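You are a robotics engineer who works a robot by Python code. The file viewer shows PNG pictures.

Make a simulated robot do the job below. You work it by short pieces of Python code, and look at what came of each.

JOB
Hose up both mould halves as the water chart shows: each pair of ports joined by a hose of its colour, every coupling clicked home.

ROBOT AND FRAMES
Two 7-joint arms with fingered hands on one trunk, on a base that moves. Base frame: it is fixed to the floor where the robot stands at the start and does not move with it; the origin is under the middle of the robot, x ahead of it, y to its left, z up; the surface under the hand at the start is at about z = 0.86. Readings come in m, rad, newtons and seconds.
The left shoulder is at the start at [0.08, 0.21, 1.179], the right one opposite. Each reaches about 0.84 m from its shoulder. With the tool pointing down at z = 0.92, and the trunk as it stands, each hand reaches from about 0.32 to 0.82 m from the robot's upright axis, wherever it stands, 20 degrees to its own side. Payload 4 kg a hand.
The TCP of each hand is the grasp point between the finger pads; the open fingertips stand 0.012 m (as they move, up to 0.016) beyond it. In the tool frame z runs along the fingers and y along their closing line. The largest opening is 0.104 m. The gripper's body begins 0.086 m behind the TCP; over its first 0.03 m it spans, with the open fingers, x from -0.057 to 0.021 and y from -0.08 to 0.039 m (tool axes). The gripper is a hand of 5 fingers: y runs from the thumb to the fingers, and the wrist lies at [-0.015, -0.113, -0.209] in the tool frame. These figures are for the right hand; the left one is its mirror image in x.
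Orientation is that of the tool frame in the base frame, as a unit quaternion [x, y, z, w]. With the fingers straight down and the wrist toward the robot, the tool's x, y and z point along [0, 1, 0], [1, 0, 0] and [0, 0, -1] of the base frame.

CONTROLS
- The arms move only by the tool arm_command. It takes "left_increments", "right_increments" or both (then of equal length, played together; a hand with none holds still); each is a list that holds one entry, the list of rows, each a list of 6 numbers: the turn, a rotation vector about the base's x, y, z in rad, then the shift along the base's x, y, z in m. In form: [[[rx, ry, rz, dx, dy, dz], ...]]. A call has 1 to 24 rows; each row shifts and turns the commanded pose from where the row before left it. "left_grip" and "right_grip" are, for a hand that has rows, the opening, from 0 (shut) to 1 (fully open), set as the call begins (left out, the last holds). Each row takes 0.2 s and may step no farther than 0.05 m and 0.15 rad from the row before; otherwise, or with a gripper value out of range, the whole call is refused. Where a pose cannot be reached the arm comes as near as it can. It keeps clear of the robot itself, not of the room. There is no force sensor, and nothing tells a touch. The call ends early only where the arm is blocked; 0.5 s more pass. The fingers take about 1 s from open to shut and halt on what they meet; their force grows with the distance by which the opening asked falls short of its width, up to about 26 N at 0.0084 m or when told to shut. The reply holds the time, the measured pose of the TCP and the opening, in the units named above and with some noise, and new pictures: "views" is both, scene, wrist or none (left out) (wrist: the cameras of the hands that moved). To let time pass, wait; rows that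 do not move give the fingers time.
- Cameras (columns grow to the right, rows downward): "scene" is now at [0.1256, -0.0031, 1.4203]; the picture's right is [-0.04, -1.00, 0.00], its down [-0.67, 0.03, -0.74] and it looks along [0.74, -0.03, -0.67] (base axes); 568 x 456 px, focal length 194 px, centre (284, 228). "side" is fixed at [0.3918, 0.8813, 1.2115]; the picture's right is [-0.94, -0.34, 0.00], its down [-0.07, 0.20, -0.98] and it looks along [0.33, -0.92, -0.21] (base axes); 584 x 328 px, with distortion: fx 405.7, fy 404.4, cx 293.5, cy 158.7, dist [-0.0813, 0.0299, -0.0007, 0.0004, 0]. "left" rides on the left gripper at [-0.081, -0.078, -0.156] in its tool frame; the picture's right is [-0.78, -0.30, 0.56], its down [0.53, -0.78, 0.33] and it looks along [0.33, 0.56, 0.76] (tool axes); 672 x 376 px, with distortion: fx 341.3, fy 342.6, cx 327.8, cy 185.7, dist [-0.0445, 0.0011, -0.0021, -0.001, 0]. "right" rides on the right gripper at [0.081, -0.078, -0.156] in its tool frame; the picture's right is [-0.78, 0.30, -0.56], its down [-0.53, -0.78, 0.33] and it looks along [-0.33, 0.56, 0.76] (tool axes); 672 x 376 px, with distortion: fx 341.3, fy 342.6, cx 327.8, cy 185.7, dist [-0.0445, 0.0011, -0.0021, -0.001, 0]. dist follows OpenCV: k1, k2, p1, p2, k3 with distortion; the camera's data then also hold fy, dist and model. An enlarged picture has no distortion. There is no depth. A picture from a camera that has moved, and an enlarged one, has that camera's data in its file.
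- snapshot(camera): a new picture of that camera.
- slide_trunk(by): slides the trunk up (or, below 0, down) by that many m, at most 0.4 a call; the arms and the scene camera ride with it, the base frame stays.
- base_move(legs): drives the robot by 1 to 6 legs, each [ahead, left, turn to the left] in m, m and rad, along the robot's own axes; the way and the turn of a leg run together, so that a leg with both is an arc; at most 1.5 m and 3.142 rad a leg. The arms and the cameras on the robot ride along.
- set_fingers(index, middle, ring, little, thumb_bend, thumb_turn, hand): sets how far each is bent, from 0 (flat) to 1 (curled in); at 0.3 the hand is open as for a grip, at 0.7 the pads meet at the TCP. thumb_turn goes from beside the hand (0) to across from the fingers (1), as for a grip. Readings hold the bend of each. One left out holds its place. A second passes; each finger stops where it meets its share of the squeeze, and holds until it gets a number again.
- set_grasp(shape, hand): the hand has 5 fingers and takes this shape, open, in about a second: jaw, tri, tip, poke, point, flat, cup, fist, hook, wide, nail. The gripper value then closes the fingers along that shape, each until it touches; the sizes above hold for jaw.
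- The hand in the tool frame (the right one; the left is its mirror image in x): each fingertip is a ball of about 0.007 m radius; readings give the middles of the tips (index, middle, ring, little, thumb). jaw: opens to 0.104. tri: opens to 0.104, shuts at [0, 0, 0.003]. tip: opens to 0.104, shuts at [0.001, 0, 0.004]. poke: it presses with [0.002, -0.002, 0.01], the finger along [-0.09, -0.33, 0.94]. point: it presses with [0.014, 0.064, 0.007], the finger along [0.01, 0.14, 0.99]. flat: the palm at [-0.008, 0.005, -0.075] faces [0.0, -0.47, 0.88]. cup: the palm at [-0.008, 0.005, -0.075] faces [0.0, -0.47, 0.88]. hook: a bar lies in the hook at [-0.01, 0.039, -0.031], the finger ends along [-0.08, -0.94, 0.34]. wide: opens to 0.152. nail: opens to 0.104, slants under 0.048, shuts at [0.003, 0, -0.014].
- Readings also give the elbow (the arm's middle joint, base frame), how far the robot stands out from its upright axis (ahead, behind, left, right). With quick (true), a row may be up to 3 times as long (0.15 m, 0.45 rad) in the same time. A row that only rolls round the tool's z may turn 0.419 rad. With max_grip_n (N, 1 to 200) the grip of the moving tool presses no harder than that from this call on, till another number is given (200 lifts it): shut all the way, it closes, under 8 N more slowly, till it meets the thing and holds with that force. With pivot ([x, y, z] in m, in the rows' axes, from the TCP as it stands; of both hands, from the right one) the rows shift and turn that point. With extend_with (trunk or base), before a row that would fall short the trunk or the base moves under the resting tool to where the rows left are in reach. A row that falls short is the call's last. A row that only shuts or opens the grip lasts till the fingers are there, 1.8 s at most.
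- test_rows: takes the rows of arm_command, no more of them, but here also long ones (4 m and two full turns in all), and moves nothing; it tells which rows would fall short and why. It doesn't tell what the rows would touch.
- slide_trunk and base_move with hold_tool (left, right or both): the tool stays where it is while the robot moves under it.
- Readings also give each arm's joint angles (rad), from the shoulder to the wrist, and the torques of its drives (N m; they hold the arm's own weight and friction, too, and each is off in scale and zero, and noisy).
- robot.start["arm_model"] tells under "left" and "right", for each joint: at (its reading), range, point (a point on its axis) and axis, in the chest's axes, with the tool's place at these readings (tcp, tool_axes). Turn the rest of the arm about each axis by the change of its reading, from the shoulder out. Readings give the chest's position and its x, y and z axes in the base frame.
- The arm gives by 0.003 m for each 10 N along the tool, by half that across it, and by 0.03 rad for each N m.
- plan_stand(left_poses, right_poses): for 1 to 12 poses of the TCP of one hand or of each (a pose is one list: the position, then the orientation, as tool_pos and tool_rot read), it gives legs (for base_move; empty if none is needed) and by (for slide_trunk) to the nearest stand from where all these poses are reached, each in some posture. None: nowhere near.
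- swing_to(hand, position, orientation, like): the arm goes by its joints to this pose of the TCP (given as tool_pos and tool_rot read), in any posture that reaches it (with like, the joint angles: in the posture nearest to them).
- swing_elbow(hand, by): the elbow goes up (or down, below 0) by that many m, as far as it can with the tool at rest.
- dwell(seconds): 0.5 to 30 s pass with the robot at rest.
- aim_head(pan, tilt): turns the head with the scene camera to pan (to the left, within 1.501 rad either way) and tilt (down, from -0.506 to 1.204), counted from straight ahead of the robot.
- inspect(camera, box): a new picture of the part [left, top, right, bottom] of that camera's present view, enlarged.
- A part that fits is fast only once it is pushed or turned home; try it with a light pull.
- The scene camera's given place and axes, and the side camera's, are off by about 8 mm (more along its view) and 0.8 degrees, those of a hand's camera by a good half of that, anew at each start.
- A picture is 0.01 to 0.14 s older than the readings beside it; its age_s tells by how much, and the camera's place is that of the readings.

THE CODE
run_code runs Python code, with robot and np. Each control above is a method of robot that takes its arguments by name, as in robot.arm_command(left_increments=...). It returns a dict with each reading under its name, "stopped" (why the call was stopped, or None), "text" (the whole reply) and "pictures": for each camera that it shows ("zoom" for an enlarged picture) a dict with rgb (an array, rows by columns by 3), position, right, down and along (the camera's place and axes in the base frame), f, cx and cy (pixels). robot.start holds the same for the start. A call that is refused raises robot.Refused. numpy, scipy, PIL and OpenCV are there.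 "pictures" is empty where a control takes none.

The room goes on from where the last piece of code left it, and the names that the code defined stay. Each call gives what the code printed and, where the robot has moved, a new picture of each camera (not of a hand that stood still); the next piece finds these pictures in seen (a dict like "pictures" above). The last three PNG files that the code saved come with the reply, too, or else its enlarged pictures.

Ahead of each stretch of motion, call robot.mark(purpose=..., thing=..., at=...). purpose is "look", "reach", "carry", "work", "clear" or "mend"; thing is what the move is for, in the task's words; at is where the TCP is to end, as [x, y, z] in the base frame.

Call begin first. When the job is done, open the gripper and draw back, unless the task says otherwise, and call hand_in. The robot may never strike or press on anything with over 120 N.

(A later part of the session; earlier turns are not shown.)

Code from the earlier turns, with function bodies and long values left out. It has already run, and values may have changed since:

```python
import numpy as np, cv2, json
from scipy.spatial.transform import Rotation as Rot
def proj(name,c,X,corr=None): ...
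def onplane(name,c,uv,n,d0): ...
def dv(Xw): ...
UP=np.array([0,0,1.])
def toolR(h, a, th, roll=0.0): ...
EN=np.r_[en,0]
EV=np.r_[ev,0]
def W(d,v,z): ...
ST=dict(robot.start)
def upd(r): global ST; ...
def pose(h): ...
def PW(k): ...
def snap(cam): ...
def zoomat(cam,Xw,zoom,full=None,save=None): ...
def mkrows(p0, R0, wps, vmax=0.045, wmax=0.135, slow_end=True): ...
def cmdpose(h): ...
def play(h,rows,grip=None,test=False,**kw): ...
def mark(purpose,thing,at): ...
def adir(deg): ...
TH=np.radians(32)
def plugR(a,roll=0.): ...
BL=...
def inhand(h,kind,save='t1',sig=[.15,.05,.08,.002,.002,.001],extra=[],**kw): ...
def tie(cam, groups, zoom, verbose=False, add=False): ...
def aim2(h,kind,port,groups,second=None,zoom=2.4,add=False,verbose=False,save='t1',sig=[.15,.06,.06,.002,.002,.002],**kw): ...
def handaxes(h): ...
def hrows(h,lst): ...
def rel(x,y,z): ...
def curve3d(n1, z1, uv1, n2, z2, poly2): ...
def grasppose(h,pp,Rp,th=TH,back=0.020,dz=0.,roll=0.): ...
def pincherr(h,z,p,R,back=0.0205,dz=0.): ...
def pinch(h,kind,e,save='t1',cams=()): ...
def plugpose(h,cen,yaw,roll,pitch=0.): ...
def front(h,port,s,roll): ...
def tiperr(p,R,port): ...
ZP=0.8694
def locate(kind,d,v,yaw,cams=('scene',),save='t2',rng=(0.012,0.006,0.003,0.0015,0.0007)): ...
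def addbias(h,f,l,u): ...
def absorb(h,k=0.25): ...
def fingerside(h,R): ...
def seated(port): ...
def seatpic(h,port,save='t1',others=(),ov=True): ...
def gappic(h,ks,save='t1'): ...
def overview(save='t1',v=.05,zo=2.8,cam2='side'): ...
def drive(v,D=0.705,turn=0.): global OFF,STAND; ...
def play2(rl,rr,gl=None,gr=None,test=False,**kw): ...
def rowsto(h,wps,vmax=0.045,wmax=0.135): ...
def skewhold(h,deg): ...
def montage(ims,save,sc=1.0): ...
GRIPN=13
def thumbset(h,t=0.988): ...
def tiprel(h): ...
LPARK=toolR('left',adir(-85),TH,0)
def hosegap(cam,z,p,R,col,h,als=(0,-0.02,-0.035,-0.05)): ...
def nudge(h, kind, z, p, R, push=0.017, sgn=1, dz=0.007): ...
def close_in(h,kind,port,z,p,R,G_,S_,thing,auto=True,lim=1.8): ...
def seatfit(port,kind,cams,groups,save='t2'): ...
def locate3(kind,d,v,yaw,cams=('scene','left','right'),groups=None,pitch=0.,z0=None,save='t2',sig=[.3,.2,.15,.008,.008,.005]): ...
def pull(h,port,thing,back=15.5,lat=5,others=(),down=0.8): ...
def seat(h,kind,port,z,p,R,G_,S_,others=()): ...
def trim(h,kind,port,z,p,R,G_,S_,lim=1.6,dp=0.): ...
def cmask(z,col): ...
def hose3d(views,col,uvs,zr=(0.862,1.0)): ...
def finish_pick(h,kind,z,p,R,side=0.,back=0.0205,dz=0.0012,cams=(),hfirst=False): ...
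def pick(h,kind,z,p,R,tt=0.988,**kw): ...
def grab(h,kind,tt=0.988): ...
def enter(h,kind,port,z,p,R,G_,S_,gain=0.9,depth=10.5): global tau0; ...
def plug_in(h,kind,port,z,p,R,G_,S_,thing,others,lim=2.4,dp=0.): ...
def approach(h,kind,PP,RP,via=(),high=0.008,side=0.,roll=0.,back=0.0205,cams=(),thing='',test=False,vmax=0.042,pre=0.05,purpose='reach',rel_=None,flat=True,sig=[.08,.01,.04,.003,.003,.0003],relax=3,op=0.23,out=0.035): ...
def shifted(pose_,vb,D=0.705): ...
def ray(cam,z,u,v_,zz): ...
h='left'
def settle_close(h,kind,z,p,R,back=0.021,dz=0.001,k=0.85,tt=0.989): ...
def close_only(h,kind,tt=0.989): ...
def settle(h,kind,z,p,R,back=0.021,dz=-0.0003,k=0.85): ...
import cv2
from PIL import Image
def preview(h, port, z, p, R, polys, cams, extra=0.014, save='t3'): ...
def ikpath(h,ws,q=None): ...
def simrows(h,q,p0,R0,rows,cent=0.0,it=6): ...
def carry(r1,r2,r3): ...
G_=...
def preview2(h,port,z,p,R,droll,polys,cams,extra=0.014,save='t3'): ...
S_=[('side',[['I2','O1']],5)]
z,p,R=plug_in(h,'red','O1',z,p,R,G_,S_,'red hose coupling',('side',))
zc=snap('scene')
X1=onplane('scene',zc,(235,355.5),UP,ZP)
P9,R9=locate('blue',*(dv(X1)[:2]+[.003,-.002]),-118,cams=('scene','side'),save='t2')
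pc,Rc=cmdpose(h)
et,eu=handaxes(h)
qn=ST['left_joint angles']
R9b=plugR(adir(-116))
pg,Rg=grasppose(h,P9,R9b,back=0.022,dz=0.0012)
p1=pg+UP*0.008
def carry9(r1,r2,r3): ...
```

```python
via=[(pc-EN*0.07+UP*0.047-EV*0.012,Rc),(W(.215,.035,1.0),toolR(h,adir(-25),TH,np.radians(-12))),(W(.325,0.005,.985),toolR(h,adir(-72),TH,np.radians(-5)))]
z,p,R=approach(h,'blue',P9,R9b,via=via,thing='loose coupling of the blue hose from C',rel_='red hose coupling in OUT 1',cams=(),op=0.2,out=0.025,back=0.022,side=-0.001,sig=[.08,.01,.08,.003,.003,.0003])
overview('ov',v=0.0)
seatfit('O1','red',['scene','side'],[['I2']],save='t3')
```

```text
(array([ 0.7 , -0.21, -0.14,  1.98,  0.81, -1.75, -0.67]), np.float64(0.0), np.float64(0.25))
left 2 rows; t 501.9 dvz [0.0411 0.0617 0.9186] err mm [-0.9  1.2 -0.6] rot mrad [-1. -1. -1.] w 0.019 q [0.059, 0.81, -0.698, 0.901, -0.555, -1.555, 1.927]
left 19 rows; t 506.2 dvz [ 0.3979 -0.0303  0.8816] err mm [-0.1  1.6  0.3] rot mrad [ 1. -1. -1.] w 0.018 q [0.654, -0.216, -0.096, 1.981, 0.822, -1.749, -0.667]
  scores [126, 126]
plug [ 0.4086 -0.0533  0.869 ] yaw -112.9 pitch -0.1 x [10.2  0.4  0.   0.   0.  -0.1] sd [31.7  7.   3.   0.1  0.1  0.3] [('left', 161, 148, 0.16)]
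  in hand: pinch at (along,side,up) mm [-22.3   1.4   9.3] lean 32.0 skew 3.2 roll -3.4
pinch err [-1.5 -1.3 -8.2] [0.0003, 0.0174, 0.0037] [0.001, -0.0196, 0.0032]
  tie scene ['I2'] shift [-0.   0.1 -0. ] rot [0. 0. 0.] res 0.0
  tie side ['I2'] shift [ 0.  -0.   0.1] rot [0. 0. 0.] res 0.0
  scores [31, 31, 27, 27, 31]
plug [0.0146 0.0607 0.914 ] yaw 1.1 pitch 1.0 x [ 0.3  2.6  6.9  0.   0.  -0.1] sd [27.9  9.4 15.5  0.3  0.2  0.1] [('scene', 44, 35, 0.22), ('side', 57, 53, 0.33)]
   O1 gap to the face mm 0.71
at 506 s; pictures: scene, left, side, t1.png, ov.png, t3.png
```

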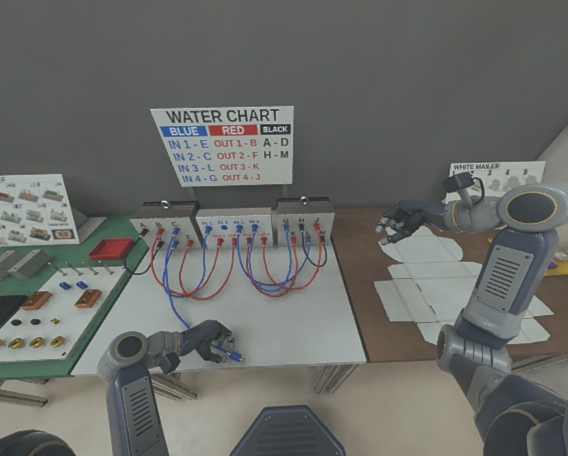

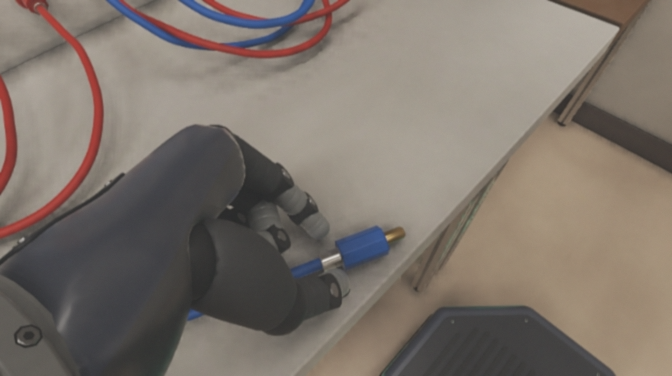

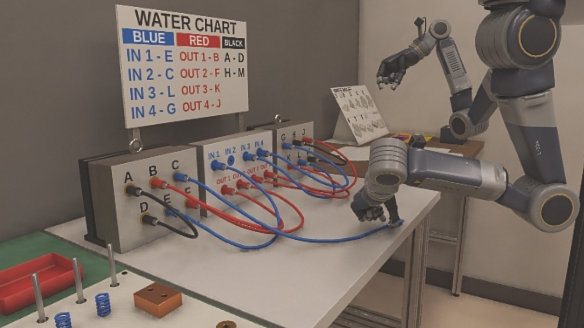

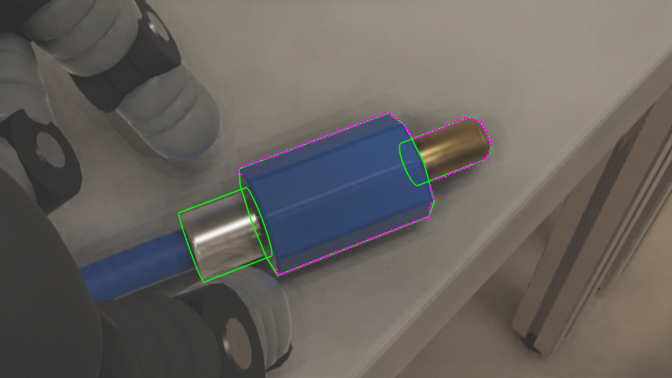

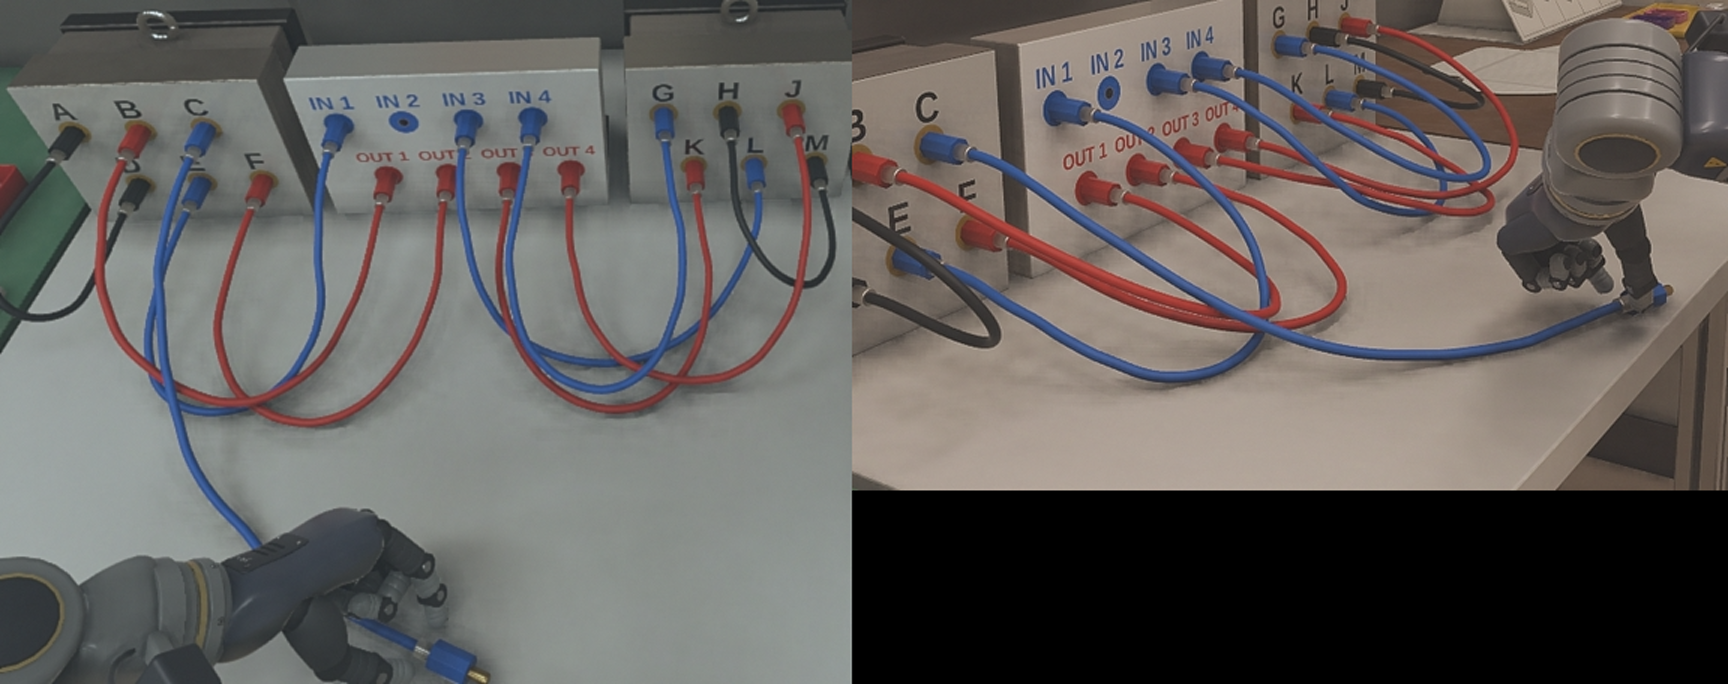

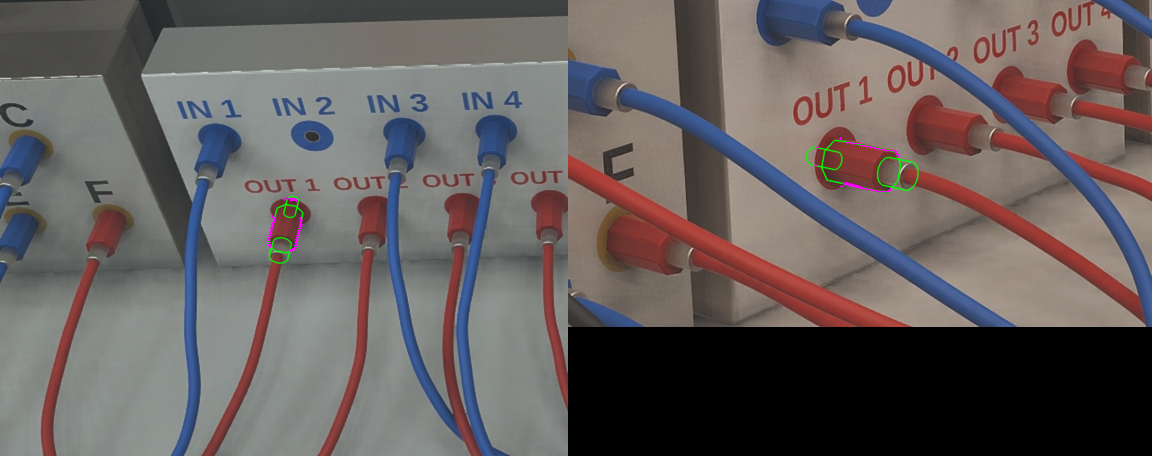

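```python
z,p,R=settle(h,'blue',z,p,R,back=0.0222,dz=-0.0002,k=1.25)
e=pincherr(h,z,p,R,0.022,0.); print(e@R[:,0],e@fingerside(h,R),e[2])
if -0.0005<e@R[:,0]<0.0015 and abs(e[2])<0.0013 and -0.0015<e@fingerside(h,R)<0.003:
    play(h,[[0]*6],grip=0.0,max_grip_n=GRIPN); t=np.array(ST[h+'_fingertips'])[[0,4]]; gap=np.linalg.norm(t[0]-t[1]); print(t.tolist(),'gap',gap)
    z,p,R=inhand(h,'blue',save='t2',yaws=(0,-7,7,-14,14,-21,21)); tiprel(h)
    if gap<0.0215 and ST[h+'_grip_width']<0.0075:
        thumbset(h,0.987); z,p,R=inhand(h,'blue',save='t3',yaws=(0,-7,7,-14,14,-21,21,28,-28)); tiprel(h)
```

```text
left 2 rows; t 507.1 dvz [ 0.3984 -0.0317  0.8712] err mm [ 0.4 -0.5 -0.6] rot mrad [ 1. -0. -1.] w 0.0183 q [0.653, -0.227, -0.093, 1.958, 0.817, -1.728, -0.695]
  scores [127, 126]
plug [ 0.4085 -0.0541  0.8689] yaw -112.9 pitch 0.0 x [-0.2 -1.1 -0.6  0.   0.  -0.1] sd [33.   6.8  3.   0.1  0.1  0.3] [('left', 162, 147, 0.17)]
  in hand: pinch at (along,side,up) mm [-22.1  -0.2   0.6] lean 32.0 skew 3.2 roll -4.0
  index, thumb centre in coupling axes (along, finger side, up): [[-21.8, 17.7, 0.2], [-24.0, -18.3, 0.7]]
8.799397687561325e-05 0.00022815461885093843 -0.0005995527495269437
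left 1 rows; t 508.4 dvz [ 0.3984 -0.0312  0.8716] err mm [ 0.4  0.  -0.2] rot mrad [ 2. -2.  0.] w 0.0 q [0.654, -0.227, -0.091, 1.96, 0.819, -1.728, -0.693]
[[-0.0013, 0.0085, 0.0043], [0.0002, -0.0119, 0.0041]] gap 0.020456050449683585
  scores [132, 134, 129, 132]
plug [ 0.4115 -0.0531  0.8695] yaw -117.9 pitch 3.0 x [ 2.5  0.   0.  -0.  -0.   0. ] sd [42.1  9.7  3.9  0.1  0.2  0.4] [('left', 168, 156, 0.17)]
  in hand: pinch at (along,side,up) mm [-22.9   0.8   1.5] lean 29.0 skew -1.9 roll -3.8
  index, thumb centre in coupling axes (along, finger side, up): [[-22.2, 9.7, 1.5], [-23.0, -10.7, 0.9]]
  thumb set: tips [-0.0022, 0.0079, 0.0045] [-0.0039, -0.0123, 0.0034] w 0.0053
  scores [130, 130, 119, 119]
plug [ 0.4093 -0.0557  0.8704] yaw -107.3 pitch 1.9 x [-1.4  0.3 -0.1 -0.   0.   0. ] sd [24.6  9.8  3.1  0.2  0.2  0.5] [('left', 159, 149, 0.17)]
  in hand: pinch at (along,side,up) mm [-24.2   1.6  -1.4] lean 30.1 skew 8.7 roll -36.4
  index, thumb centre in coupling axes (along, finger side, up): [[-21.1, 10.2, 0.0], [-23.2, -9.9, 1.8]]
at 509 s; pictures: scene, left, side, t1.png, t2.png, t3.png
```

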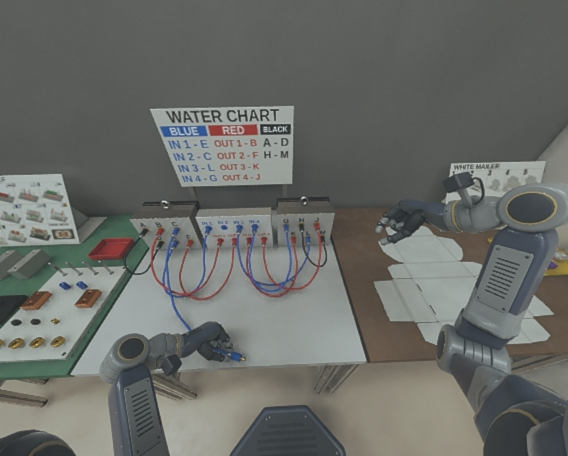

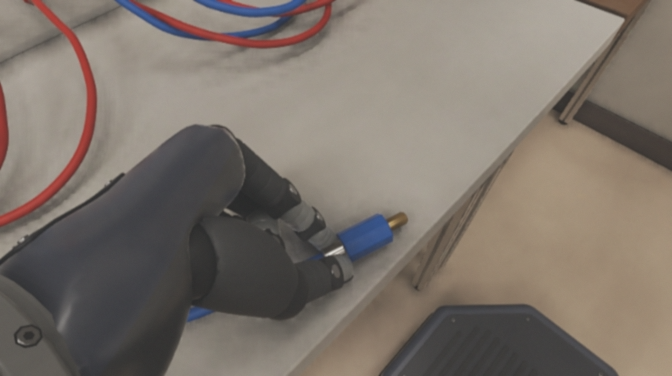

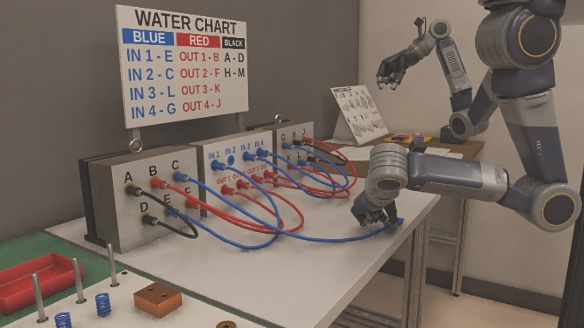

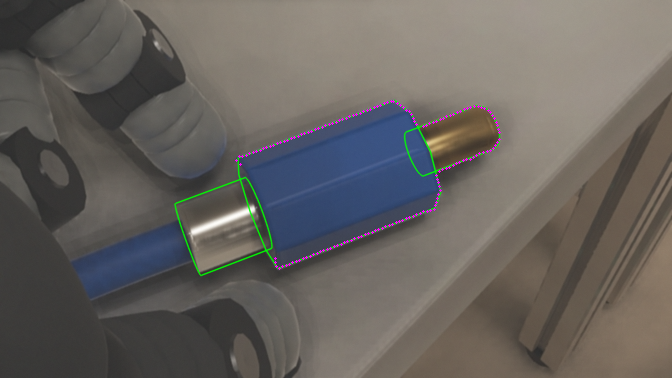

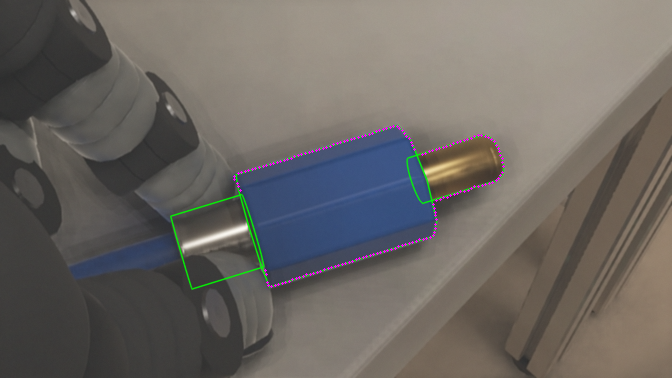

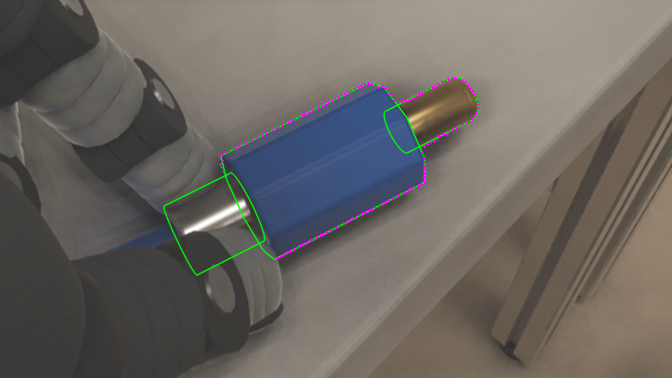

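```python
w=[plugpose(h,W(.395,-.05,.9),-101,1,3),plugpose(h,W(.345,-.038,.955),-77,4,4)]
w2=[plugpose(h,W(.27,-.012,1.0),-44,7,5),plugpose(h,W(.185,.015,1.013),-17,11,5),plugpose(h,W(.095,.029,.994),-3,15,1),front(h,'I2',0.022,15)]
pc,Rc=cmdpose(h)
r2=mkrows(pc,Rc,w+w2+[(w2[-1][0]+EN*0.047,w2[-1][1])],0.03,0.14); o=simrows(h,ST['left_joint angles'],pc,Rc,r2,it=3); print(o[-1].round(2),o[:,-1].min().round(2))
rows=rowsto(h,w,0.024,0.11); print(len(rows), np.degrees(np.linalg.norm(Rot.from_matrix(w[0][1]@Rc.T).as_rotvec())))
if o[:,-1].min()>0.1 and len(rows)<10:
    mark('carry','blue hose coupling to IN 2',w2[-1][0])
    play(h,rows); absorb(h)
    print(ST[h+'_fingertips'][0],ST[h+'_fingertips'][4])
    z,p,R=inhand(h,'blue',save='t1',yaws=(0,-7,7,-14,14),sig=[.15,.12,.08,.002,.002,.002]); tiprel(h)
```

```text
[ 0.15  0.82 -0.4   1.21 -0.15 -1.53  1.84  0.    0.48] 0.25
7 6.428234339603988
left 7 rows; t 511.3 dvz [ 0.3478 -0.0118  0.9558] err mm [ 0.  -0.3  0. ] rot mrad [-1. -3.  2.] w 0.0053 q [0.668, -0.178, -0.147, 2.222, 0.693, -1.621, -0.047]
[-0.0022, 0.0079, 0.0045] [-0.0039, -0.0123, 0.0034]
  scores [145, 146, 139, 146]
plug [ 0.3463 -0.0364  0.9586] yaw -77.0 pitch 6.8 x [18.5 -3.5  0.9  0.1 -0.1 -0.5] sd [39.8 11.9  3.6  0.3  0.3  1. ] [('left', 158, 152, 0.09)]
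  in hand: pinch at (along,side,up) mm [-23.7   1.4  -3.1] lean 27.3 skew 8.6 roll -36.5
  index, thumb centre in coupling axes (along, finger side, up): [[-20.6, 11.0, -1.5], [-22.6, -9.1, 0.2]]
at 511 s; pictures: scene, left, side, t1.png
```

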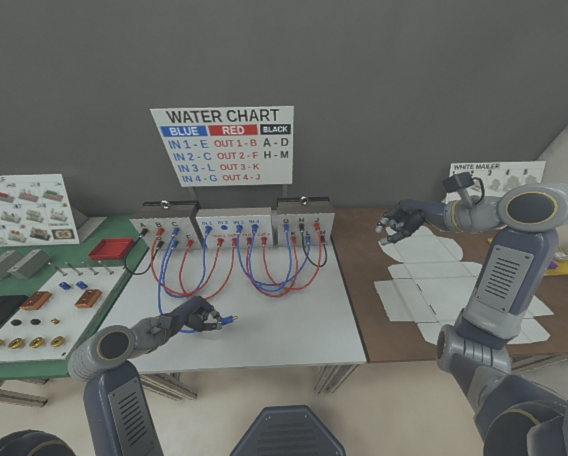

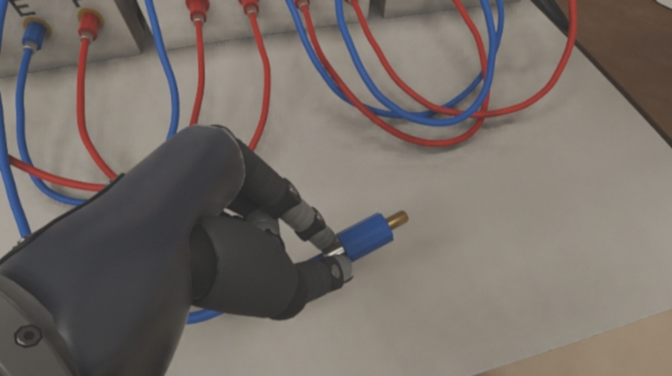

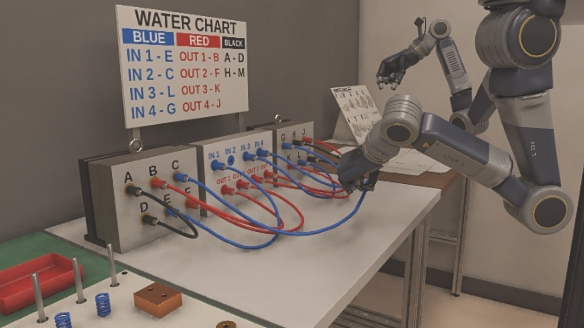

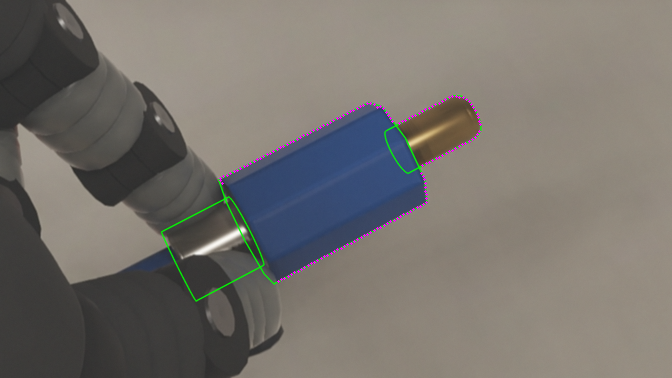

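```python
w2=[plugpose(h,W(.27,-.012,1.0),-44,7,5),plugpose(h,W(.185,.015,1.013),-17,11,5),plugpose(h,W(.095,.029,.994),-3,15,1),front(h,'I2',0.022,15)]
rows=rowsto(h,w2,0.028,0.12); print(len(rows))
t=robot.test_rows(left_increments=[np.array(rows).tolist()+[[0,0,0,*(EN*0.047)]]]); print(t['text'][:30])
if 'every row' in t['text']:
    play(h,rows); absorb(h)
    G_=[['I2']]; S_=[('side',[['I2']],5),('right',[['I2']],3.5),('scene',[['I2']],5)]
    z,p,R=aim2(h,'blue','I2',G_,S_,yaws=(0,-6,6,-12,12),sig=[.15,.12,.08,.002,.002,.002]); tiprel(h)
    overview('ov',v=0.0)
```

```text
15
every row is in reach
left fin
left 15 rows; t 514.9 dvz [0.0748 0.0342 0.9843] err mm [ 1.   0.1 -1.3] rot mrad [-4. -4. -0.] w 0.0053 q [0.199, 0.721, -0.431, 1.415, -0.147, -1.66, 1.798]
  tie left ['I2'] shift [0.2 0.5 0.1] rot [0. 0. 0.] res 0.0
  tie side ['I2'] shift [ 0.  -0.   0.1] rot [0. 0. 0.] res 0.0
  tie right ['I2'] shift [-0.4 -0.  -0.5] rot [0. 0. 0.] res 0.0
  tie scene ['I2'] shift [-0.1 -0.7 -0.4] rot [0. 0. 0.] res 0.1
  scores [130, 124, 131, 122]
plug [0.0485 0.0317 0.9823] yaw 0.9 pitch 3.0 x [-10.2   0.4  -0.3  -0.    0.    0. ] sd [20.2  3.9  1.8  0.   0.   0.1] [('left', 168, 157, 0.19), ('side', 69, 68, 0.3), ('right', 148, 144, 0.38), ('scene', 28, 14, 0.95)]
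  in hand: pinch at (along,side,up) mm [-24.2   2.2  -1. ] lean 24.2 skew 8.8 roll -40.9
  TIP - PORT (fwd,left,up) mm [-20.49   2.11  -1.42]
  index, thumb centre in coupling axes (along, finger side, up): [[-21.1, 10.3, 0.7], [-23.1, -9.8, 2.4]]
at 515 s; pictures: scene, left, side, ov.png
```

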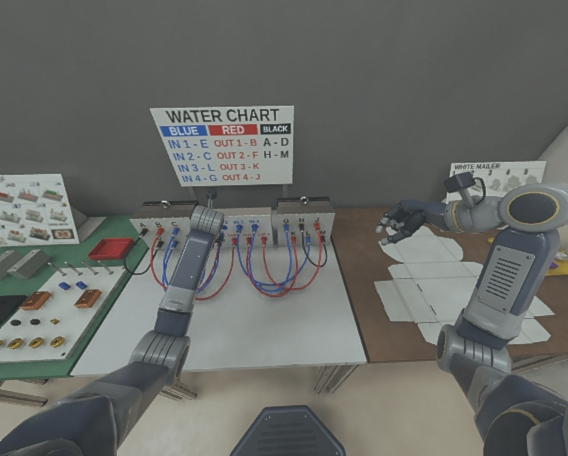

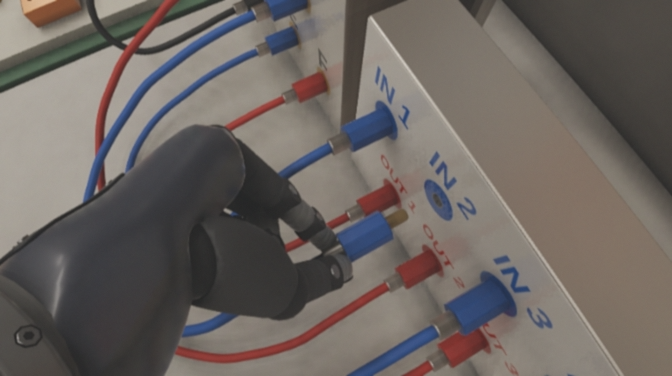

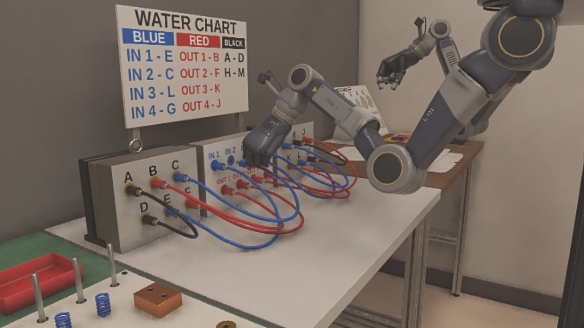

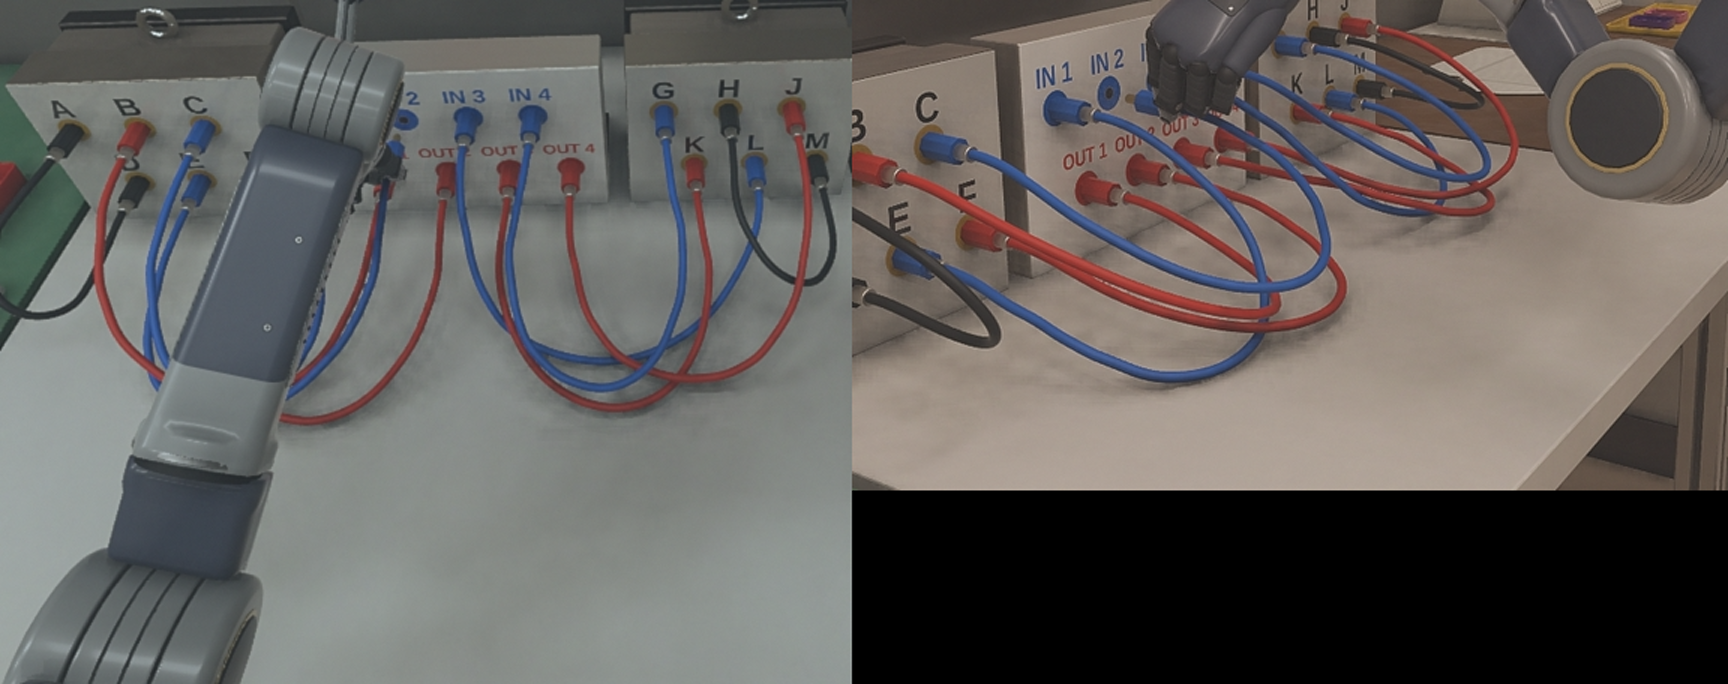

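```python
_tie0=tie
def tie(cam,groups,zoom,verbose=False,add=False):
    f_=_tie0(cam,groups,zoom,verbose,add)
    if f_ is None and cam=='side': return lambda z:z
    return f_
S_=[('side',[['I2']],5),('right',[['I2']],3.5)]
z,p,R=plug_in(h,'blue','I2',z,p,R,G_,S_,'blue hose coupling',('side','right'),dp=-1.3)
```

```text
left 3 rows; t 516.0 dvz [0.0586 0.0333 0.9912] err mm [0.  0.4 1.6] rot mrad [ 5. -3. -3.] w 0.0053 q [0.169, 0.829, -0.412, 1.278, -0.103, -1.695, 1.758]
  tie left ['I2'] shift [0.8 0.5 0.2] rot [0. 0. 0.] res 0.0
  tie side ['I2'] shift [ 0.  -0.   0.1] rot [0. 0. 0.] res 0.0
  tie right ['I2'] shift [-0.4  0.  -0.4] rot [0. 0. 0.] res 0.0
  scores [117, 112, 115, 109]
plug [0.0325 0.0305 0.9862] yaw 0.4 pitch -0.4 x [-6.9 -1.3 -0.6  0.  -0.   0. ] sd [20.9  4.8  2.   0.   0.   0.1] [('left', 152, 145, 0.15), ('side', 44, 27, 0.52), ('right', 116, 116, 0.23)]
  in hand: pinch at (along,side,up) mm [-24.3   2.3  -0.8] lean 23.2 skew 9.0 roll -40.9
  TIP - PORT (fwd,left,up) mm [-4.41  0.64  0.82]
  index, thumb centre in coupling axes (along, finger side, up): [[-21.1, 10.2, 0.9], [-23.1, -9.9, 2.6]]
left 4 rows; t 517.3 dvz [0.0451 0.032  0.9883] err mm [-1.4 -0.1 -0.7] rot mrad [ 8.  3. -3.] w 0.0053 q [0.152, 0.86, -0.405, 1.208, -0.099, -1.653, 1.759]
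  F fwd,thumbward,handward 3.5 1.9 2.3 idx [-0.0015, 0.0074, 0.0049] thumb [-0.0028, -0.0124, 0.0045]
  tie left ['I2'] shift [-0.2  0.8  0.1] rot [0. 0. 0.] res 0.0
  tie side ['I2'] shift [-0.  -0.1  0.2] rot [0. 0. 0.] res 0.0
  tie right ['I2'] shift [-0.5  0.  -0.4] rot [0. 0. 0.] res 0.0
  scores [98, 96, 96, 94]
plug [0.0205 0.0291 0.9845] yaw 1.5 pitch 1.4 x [-2.7 -0.1  1.  -0.  -0.  -0. ] sd [33.3  6.9  3.   0.1  0.   0.1] [('left', 123, 121, 0.21), ('side', 37, 24, 0.93), ('right', 88, 82, 0.17)]
  in hand: pinch at (along,side,up) mm [-23.2   2.8  -0.1] lean 21.2 skew 10.1 roll -42.5
  TIP - PORT (fwd,left,up) mm [ 7.55 -0.19 -0.02]
  rear is off (thumbward,handward) deg 1.1 -1.7
  index, thumb centre in coupling axes (along, finger side, up): [[-20.5, 9.6, 1.1], [-22.9, -10.1, 1.9]]
  press [15.6  5.   0.9]
left 5 rows; t 518.5 dvz [0.0363 0.0334 0.9903] err mm [-8.2  5.9 -0.9] rot mrad [ 4. 18.  6.] w 0.0052 q [0.131, 0.909, -0.393, 1.121, -0.091, -1.637, 1.768]
  F fwd,thumbward,handward 21.5 4.3 0.3 idx [-0.0006, 0.0089, 0.0053] thumb [-0.001, -0.0105, 0.0033]
at 519 s; pictures: scene, left, side, t1.png, t2.png
```

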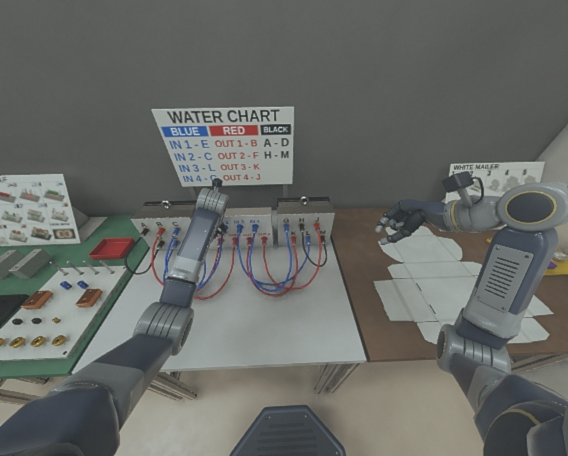

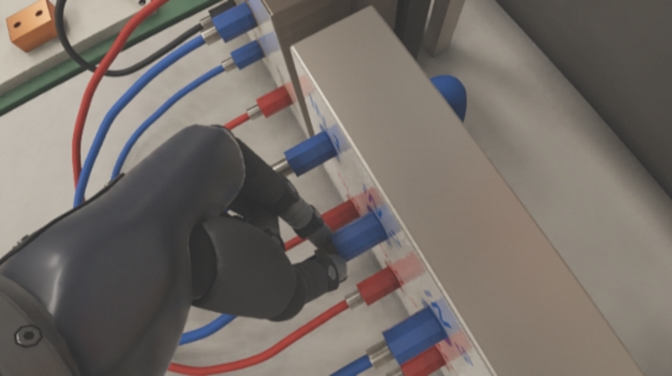

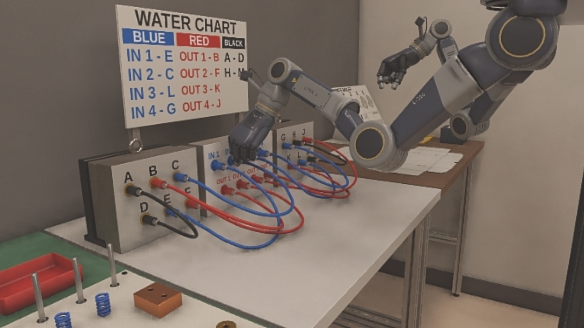

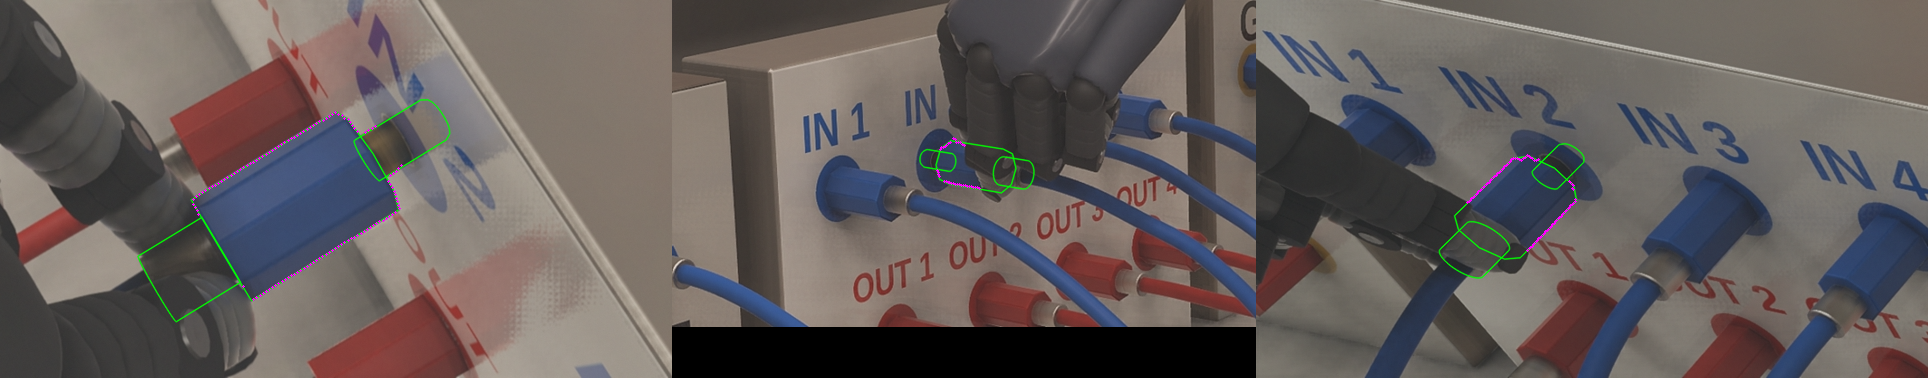

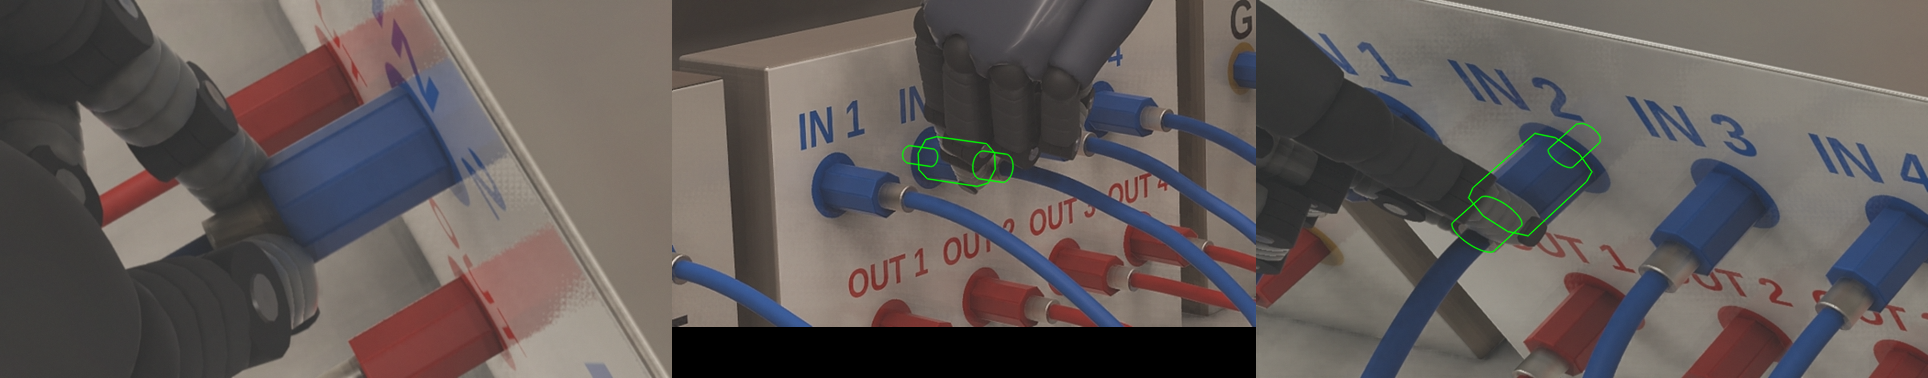

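```python
pull(h,'I2','blue hose coupling in IN 2',back=15.5,lat=5.2,others=('side','right'),down=1.2)
```

```text
left 3 rows; t 519.7 dvz [0.0407 0.0309 0.9883] err mm [ 2.9 -1.3 -0.3] rot mrad [ 1. -2. -4.] w 0.0056 q [0.148, 0.864, -0.394, 1.201, -0.099, -1.642, 1.761]
  F fwd,thumbward,handward -5.7 0.3 -0.3 idx [-0.001, 0.0105, 0.0062] thumb [-0.0038, -0.0103, 0.0032]
at 520 s; pictures: scene, left, side, t1.png
```

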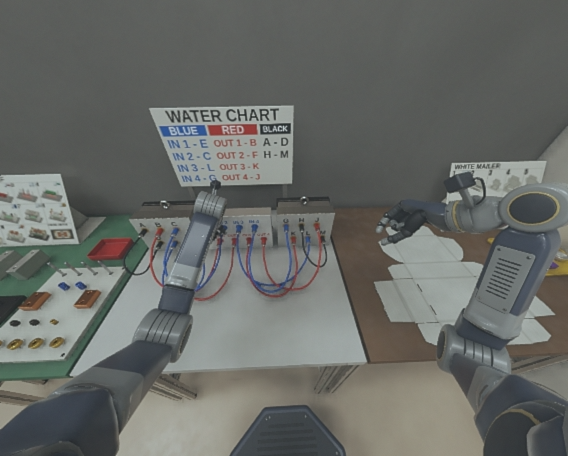

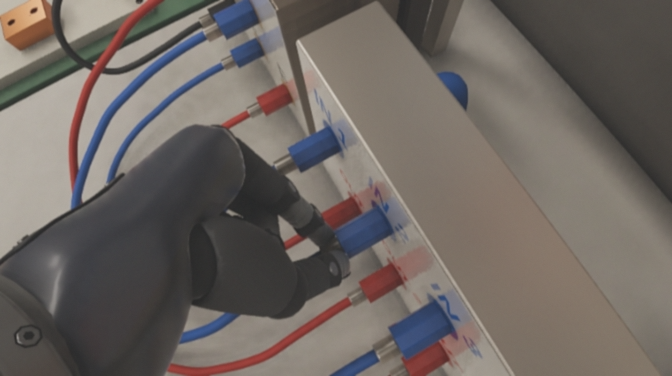

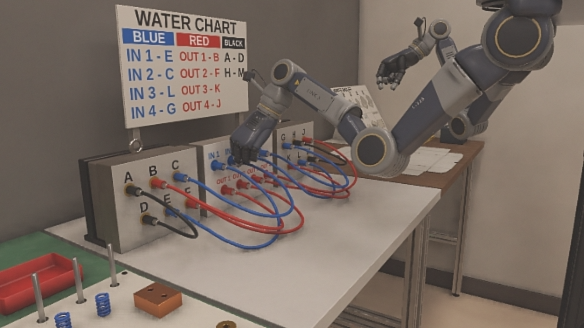

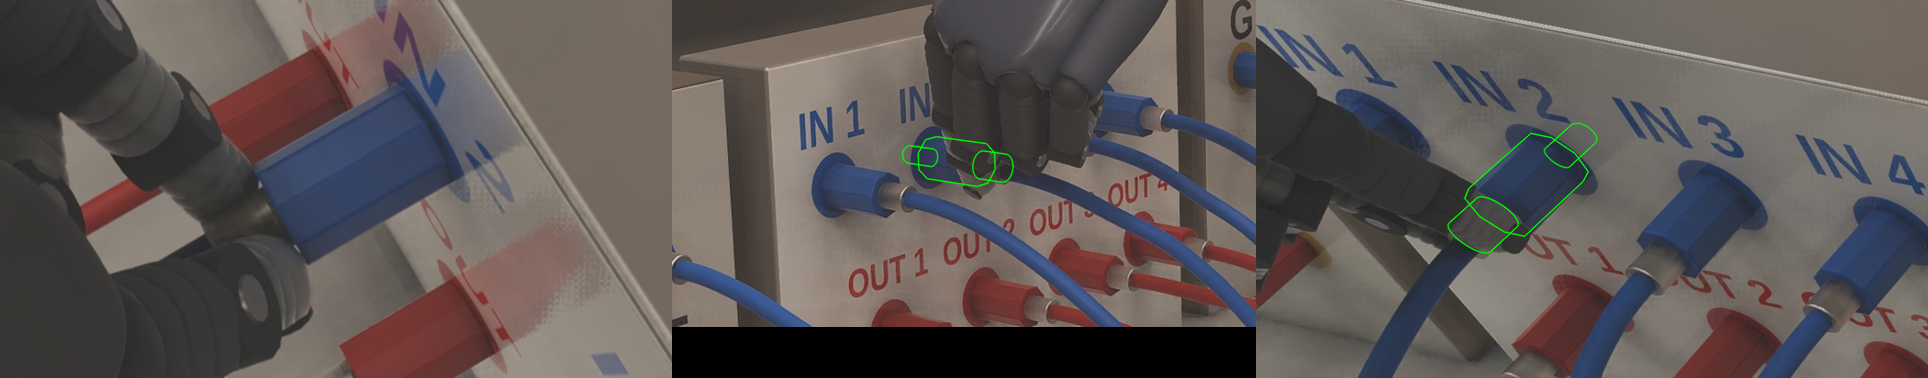

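```python
et,eu=handaxes(h); p0,R0=cmdpose(h); pend=rel(.43,.27,1.17)
a=np.array(hrows(h,[(3,0,0),(0,0,0)])); p1=p0+a[:,3:].sum(0)
wps=[(p1+eu*.035-EN*.012,R0),(rel(.57,.235,1.11),toolR(h,adir(-28),TH,np.radians(8))),(pend,LPARK)]
rr=np.array(mkrows(p1,R0,wps,0.042,0.145)); print(len(rr))
t=robot.test_rows(left_increments=[np.vstack([a,rr]).tolist()]); print(t['text'][:30])
cum=p1+np.cumsum(rr[:,3:],0); k=int(np.argmax(cum[:,2]>1.065))+1; print(k,dv(cum[k-1]))
if 'every row' in t['text']:
    mark('clear','blue hose coupling in IN 2',pend)
    play(h,a,grip=0.23)
    play(h,rr[:k])
    r=upd(robot.arm_command(left_increments=[rr[k:].tolist()],right_increments=[np.zeros_like(rr[k:]).tolist()],left_grip=0.8,right_grip=0.8))
    print(r['stopped'],dv(pose('left')[0]),dv(pose('right')[0]),ST['left_grip_width'],ST['right_grip_width'])
    overview('ov',v=0.0)
```

```text
12
every row is in reach
left fin
3 [0.0966 0.0479 1.0772]
left 2 rows; t 520.7 dvz [0.0395 0.0313 0.9868] err mm [ 1.1 -0.9 -1.8] rot mrad [-1.  2. -3.] w 0.025 q [0.145, 0.869, -0.393, 1.187, -0.098, -1.639, 1.759]
left 3 rows; t 521.8 dvz [0.0973 0.0472 1.0758] err mm [-0.7 -0.7 -1.4] rot mrad [-1. -3. -1.] w 0.0222 q [0.274, 0.838, -0.417, 1.6, -0.04, -1.845, 1.527]
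None [0.279  0.0861 1.171 ] [ 0.2419 -0.4353  1.1581] 0.0813 0.0853
at 524 s; pictures: scene, right, left, side, ov.png
```

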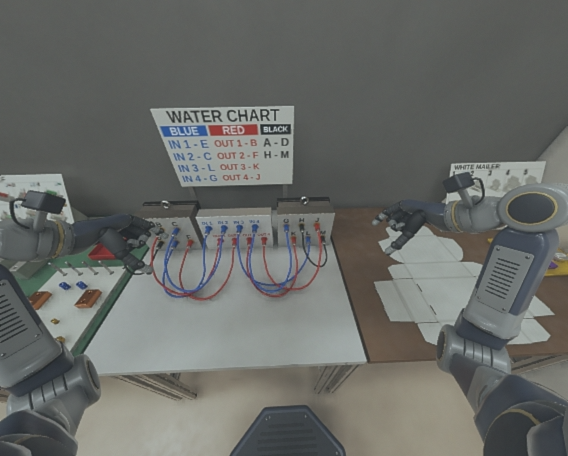

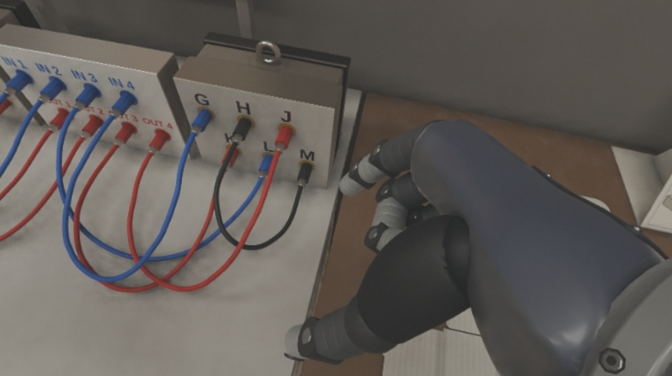

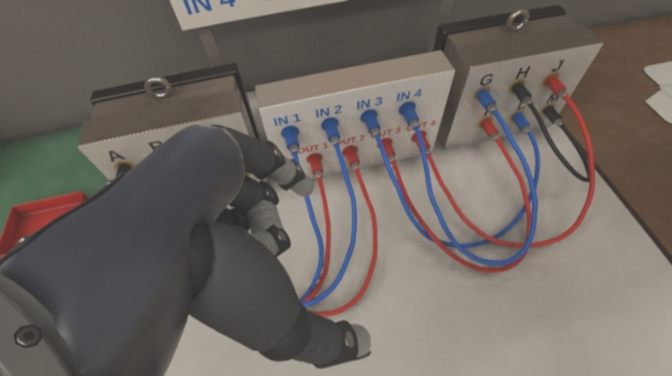

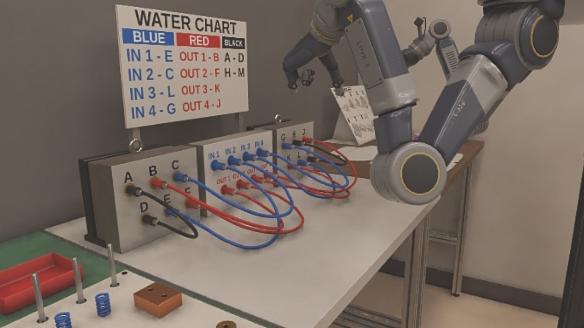

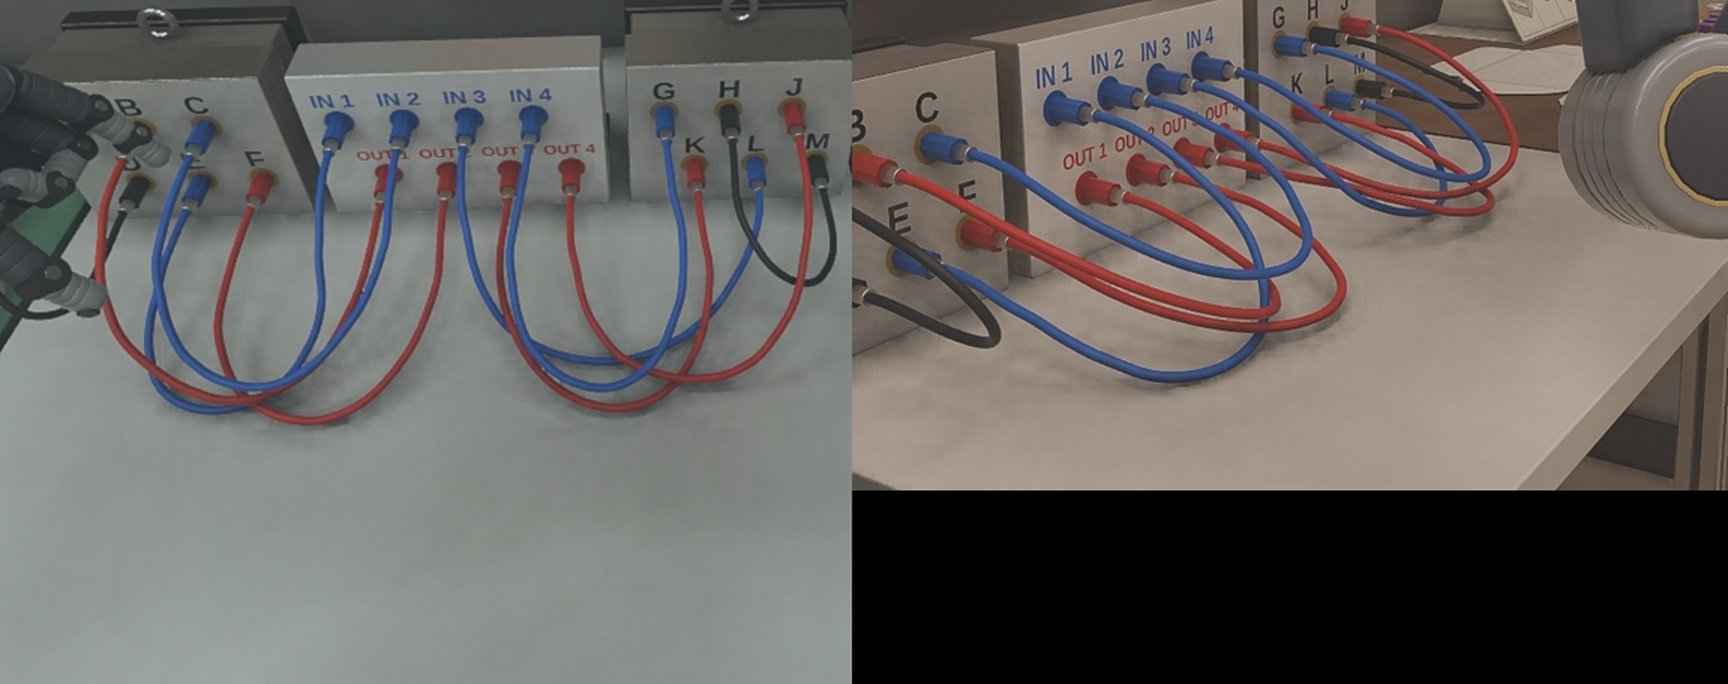

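```python
def tile(cam,port,size=230):
    zz=zoomat(cam,PW(port)-EN*0.015,6); im=zz['rgb'].copy()
    c=proj(cam,zz,PW(port)-EN*0.015)[0]
    # ring of the seated body's rear face
    ang=np.linspace(0,2*np.pi,9)+np.pi/8
    ring=[PW(port)-EN*(BL+0.0003)+0.0097*(np.cos(a)*EV+np.sin(a)*UP) for a in ang]
    uv=proj(cam,zz,np.array(ring))
    for a,b in zip(uv[:-1],uv[1:]): cv2.line(im,tuple(int(round(x)) for x in a),tuple(int(round(x)) for x in b),(0,255,0),1)
    s=np.linalg.norm(proj(cam,zz,PW(port)+UP*0.026)[0]-proj(cam,zz,PW(port)-UP*0.026)[0]); s=max(s,70)*0.62
    M=np.array([[size/(2*s),0,size/2-c[0]*size/(2*s)],[0,size/(2*s),size/2-c[1]*size/(2*s)]])
    t=cv2.warpAffine(im,M,(size,size),flags=cv2.INTER_CUBIC); cv2.putText(t,port,(4,20),cv2.FONT_HERSHEY_SIMPLEX,0.7,(255,255,0),2); return t
names=['A','B','C','D','E','F','I1','I2','I3','I4','O1','O2','O3','O4','G','H','J','K','L','M']
T=[tile('side',n) for n in names]+[np.zeros((230,230,3),np.uint8)]
Image.fromarray(np.vstack([np.hstack(T[i:i+7]) for i in (0,7,14)])).save('f1.png')
T=[tile('right',n) for n in names[6:]]
Image.fromarray(np.vstack([np.hstack(T[i:i+7]) for i in (0,7)])).save('f2.png')
a=robot.inspect(camera='scene',box=[140,98,305,192])['pictures']['zoom']['rgb']; b=robot.inspect(camera='side',box=[105,130,330,265])['pictures']['zoom']['rgb']
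montage([a,b],'f3',sc=1.4)
```

```text
at 524 s; pictures: f1.png, f2.png, f3.png
```

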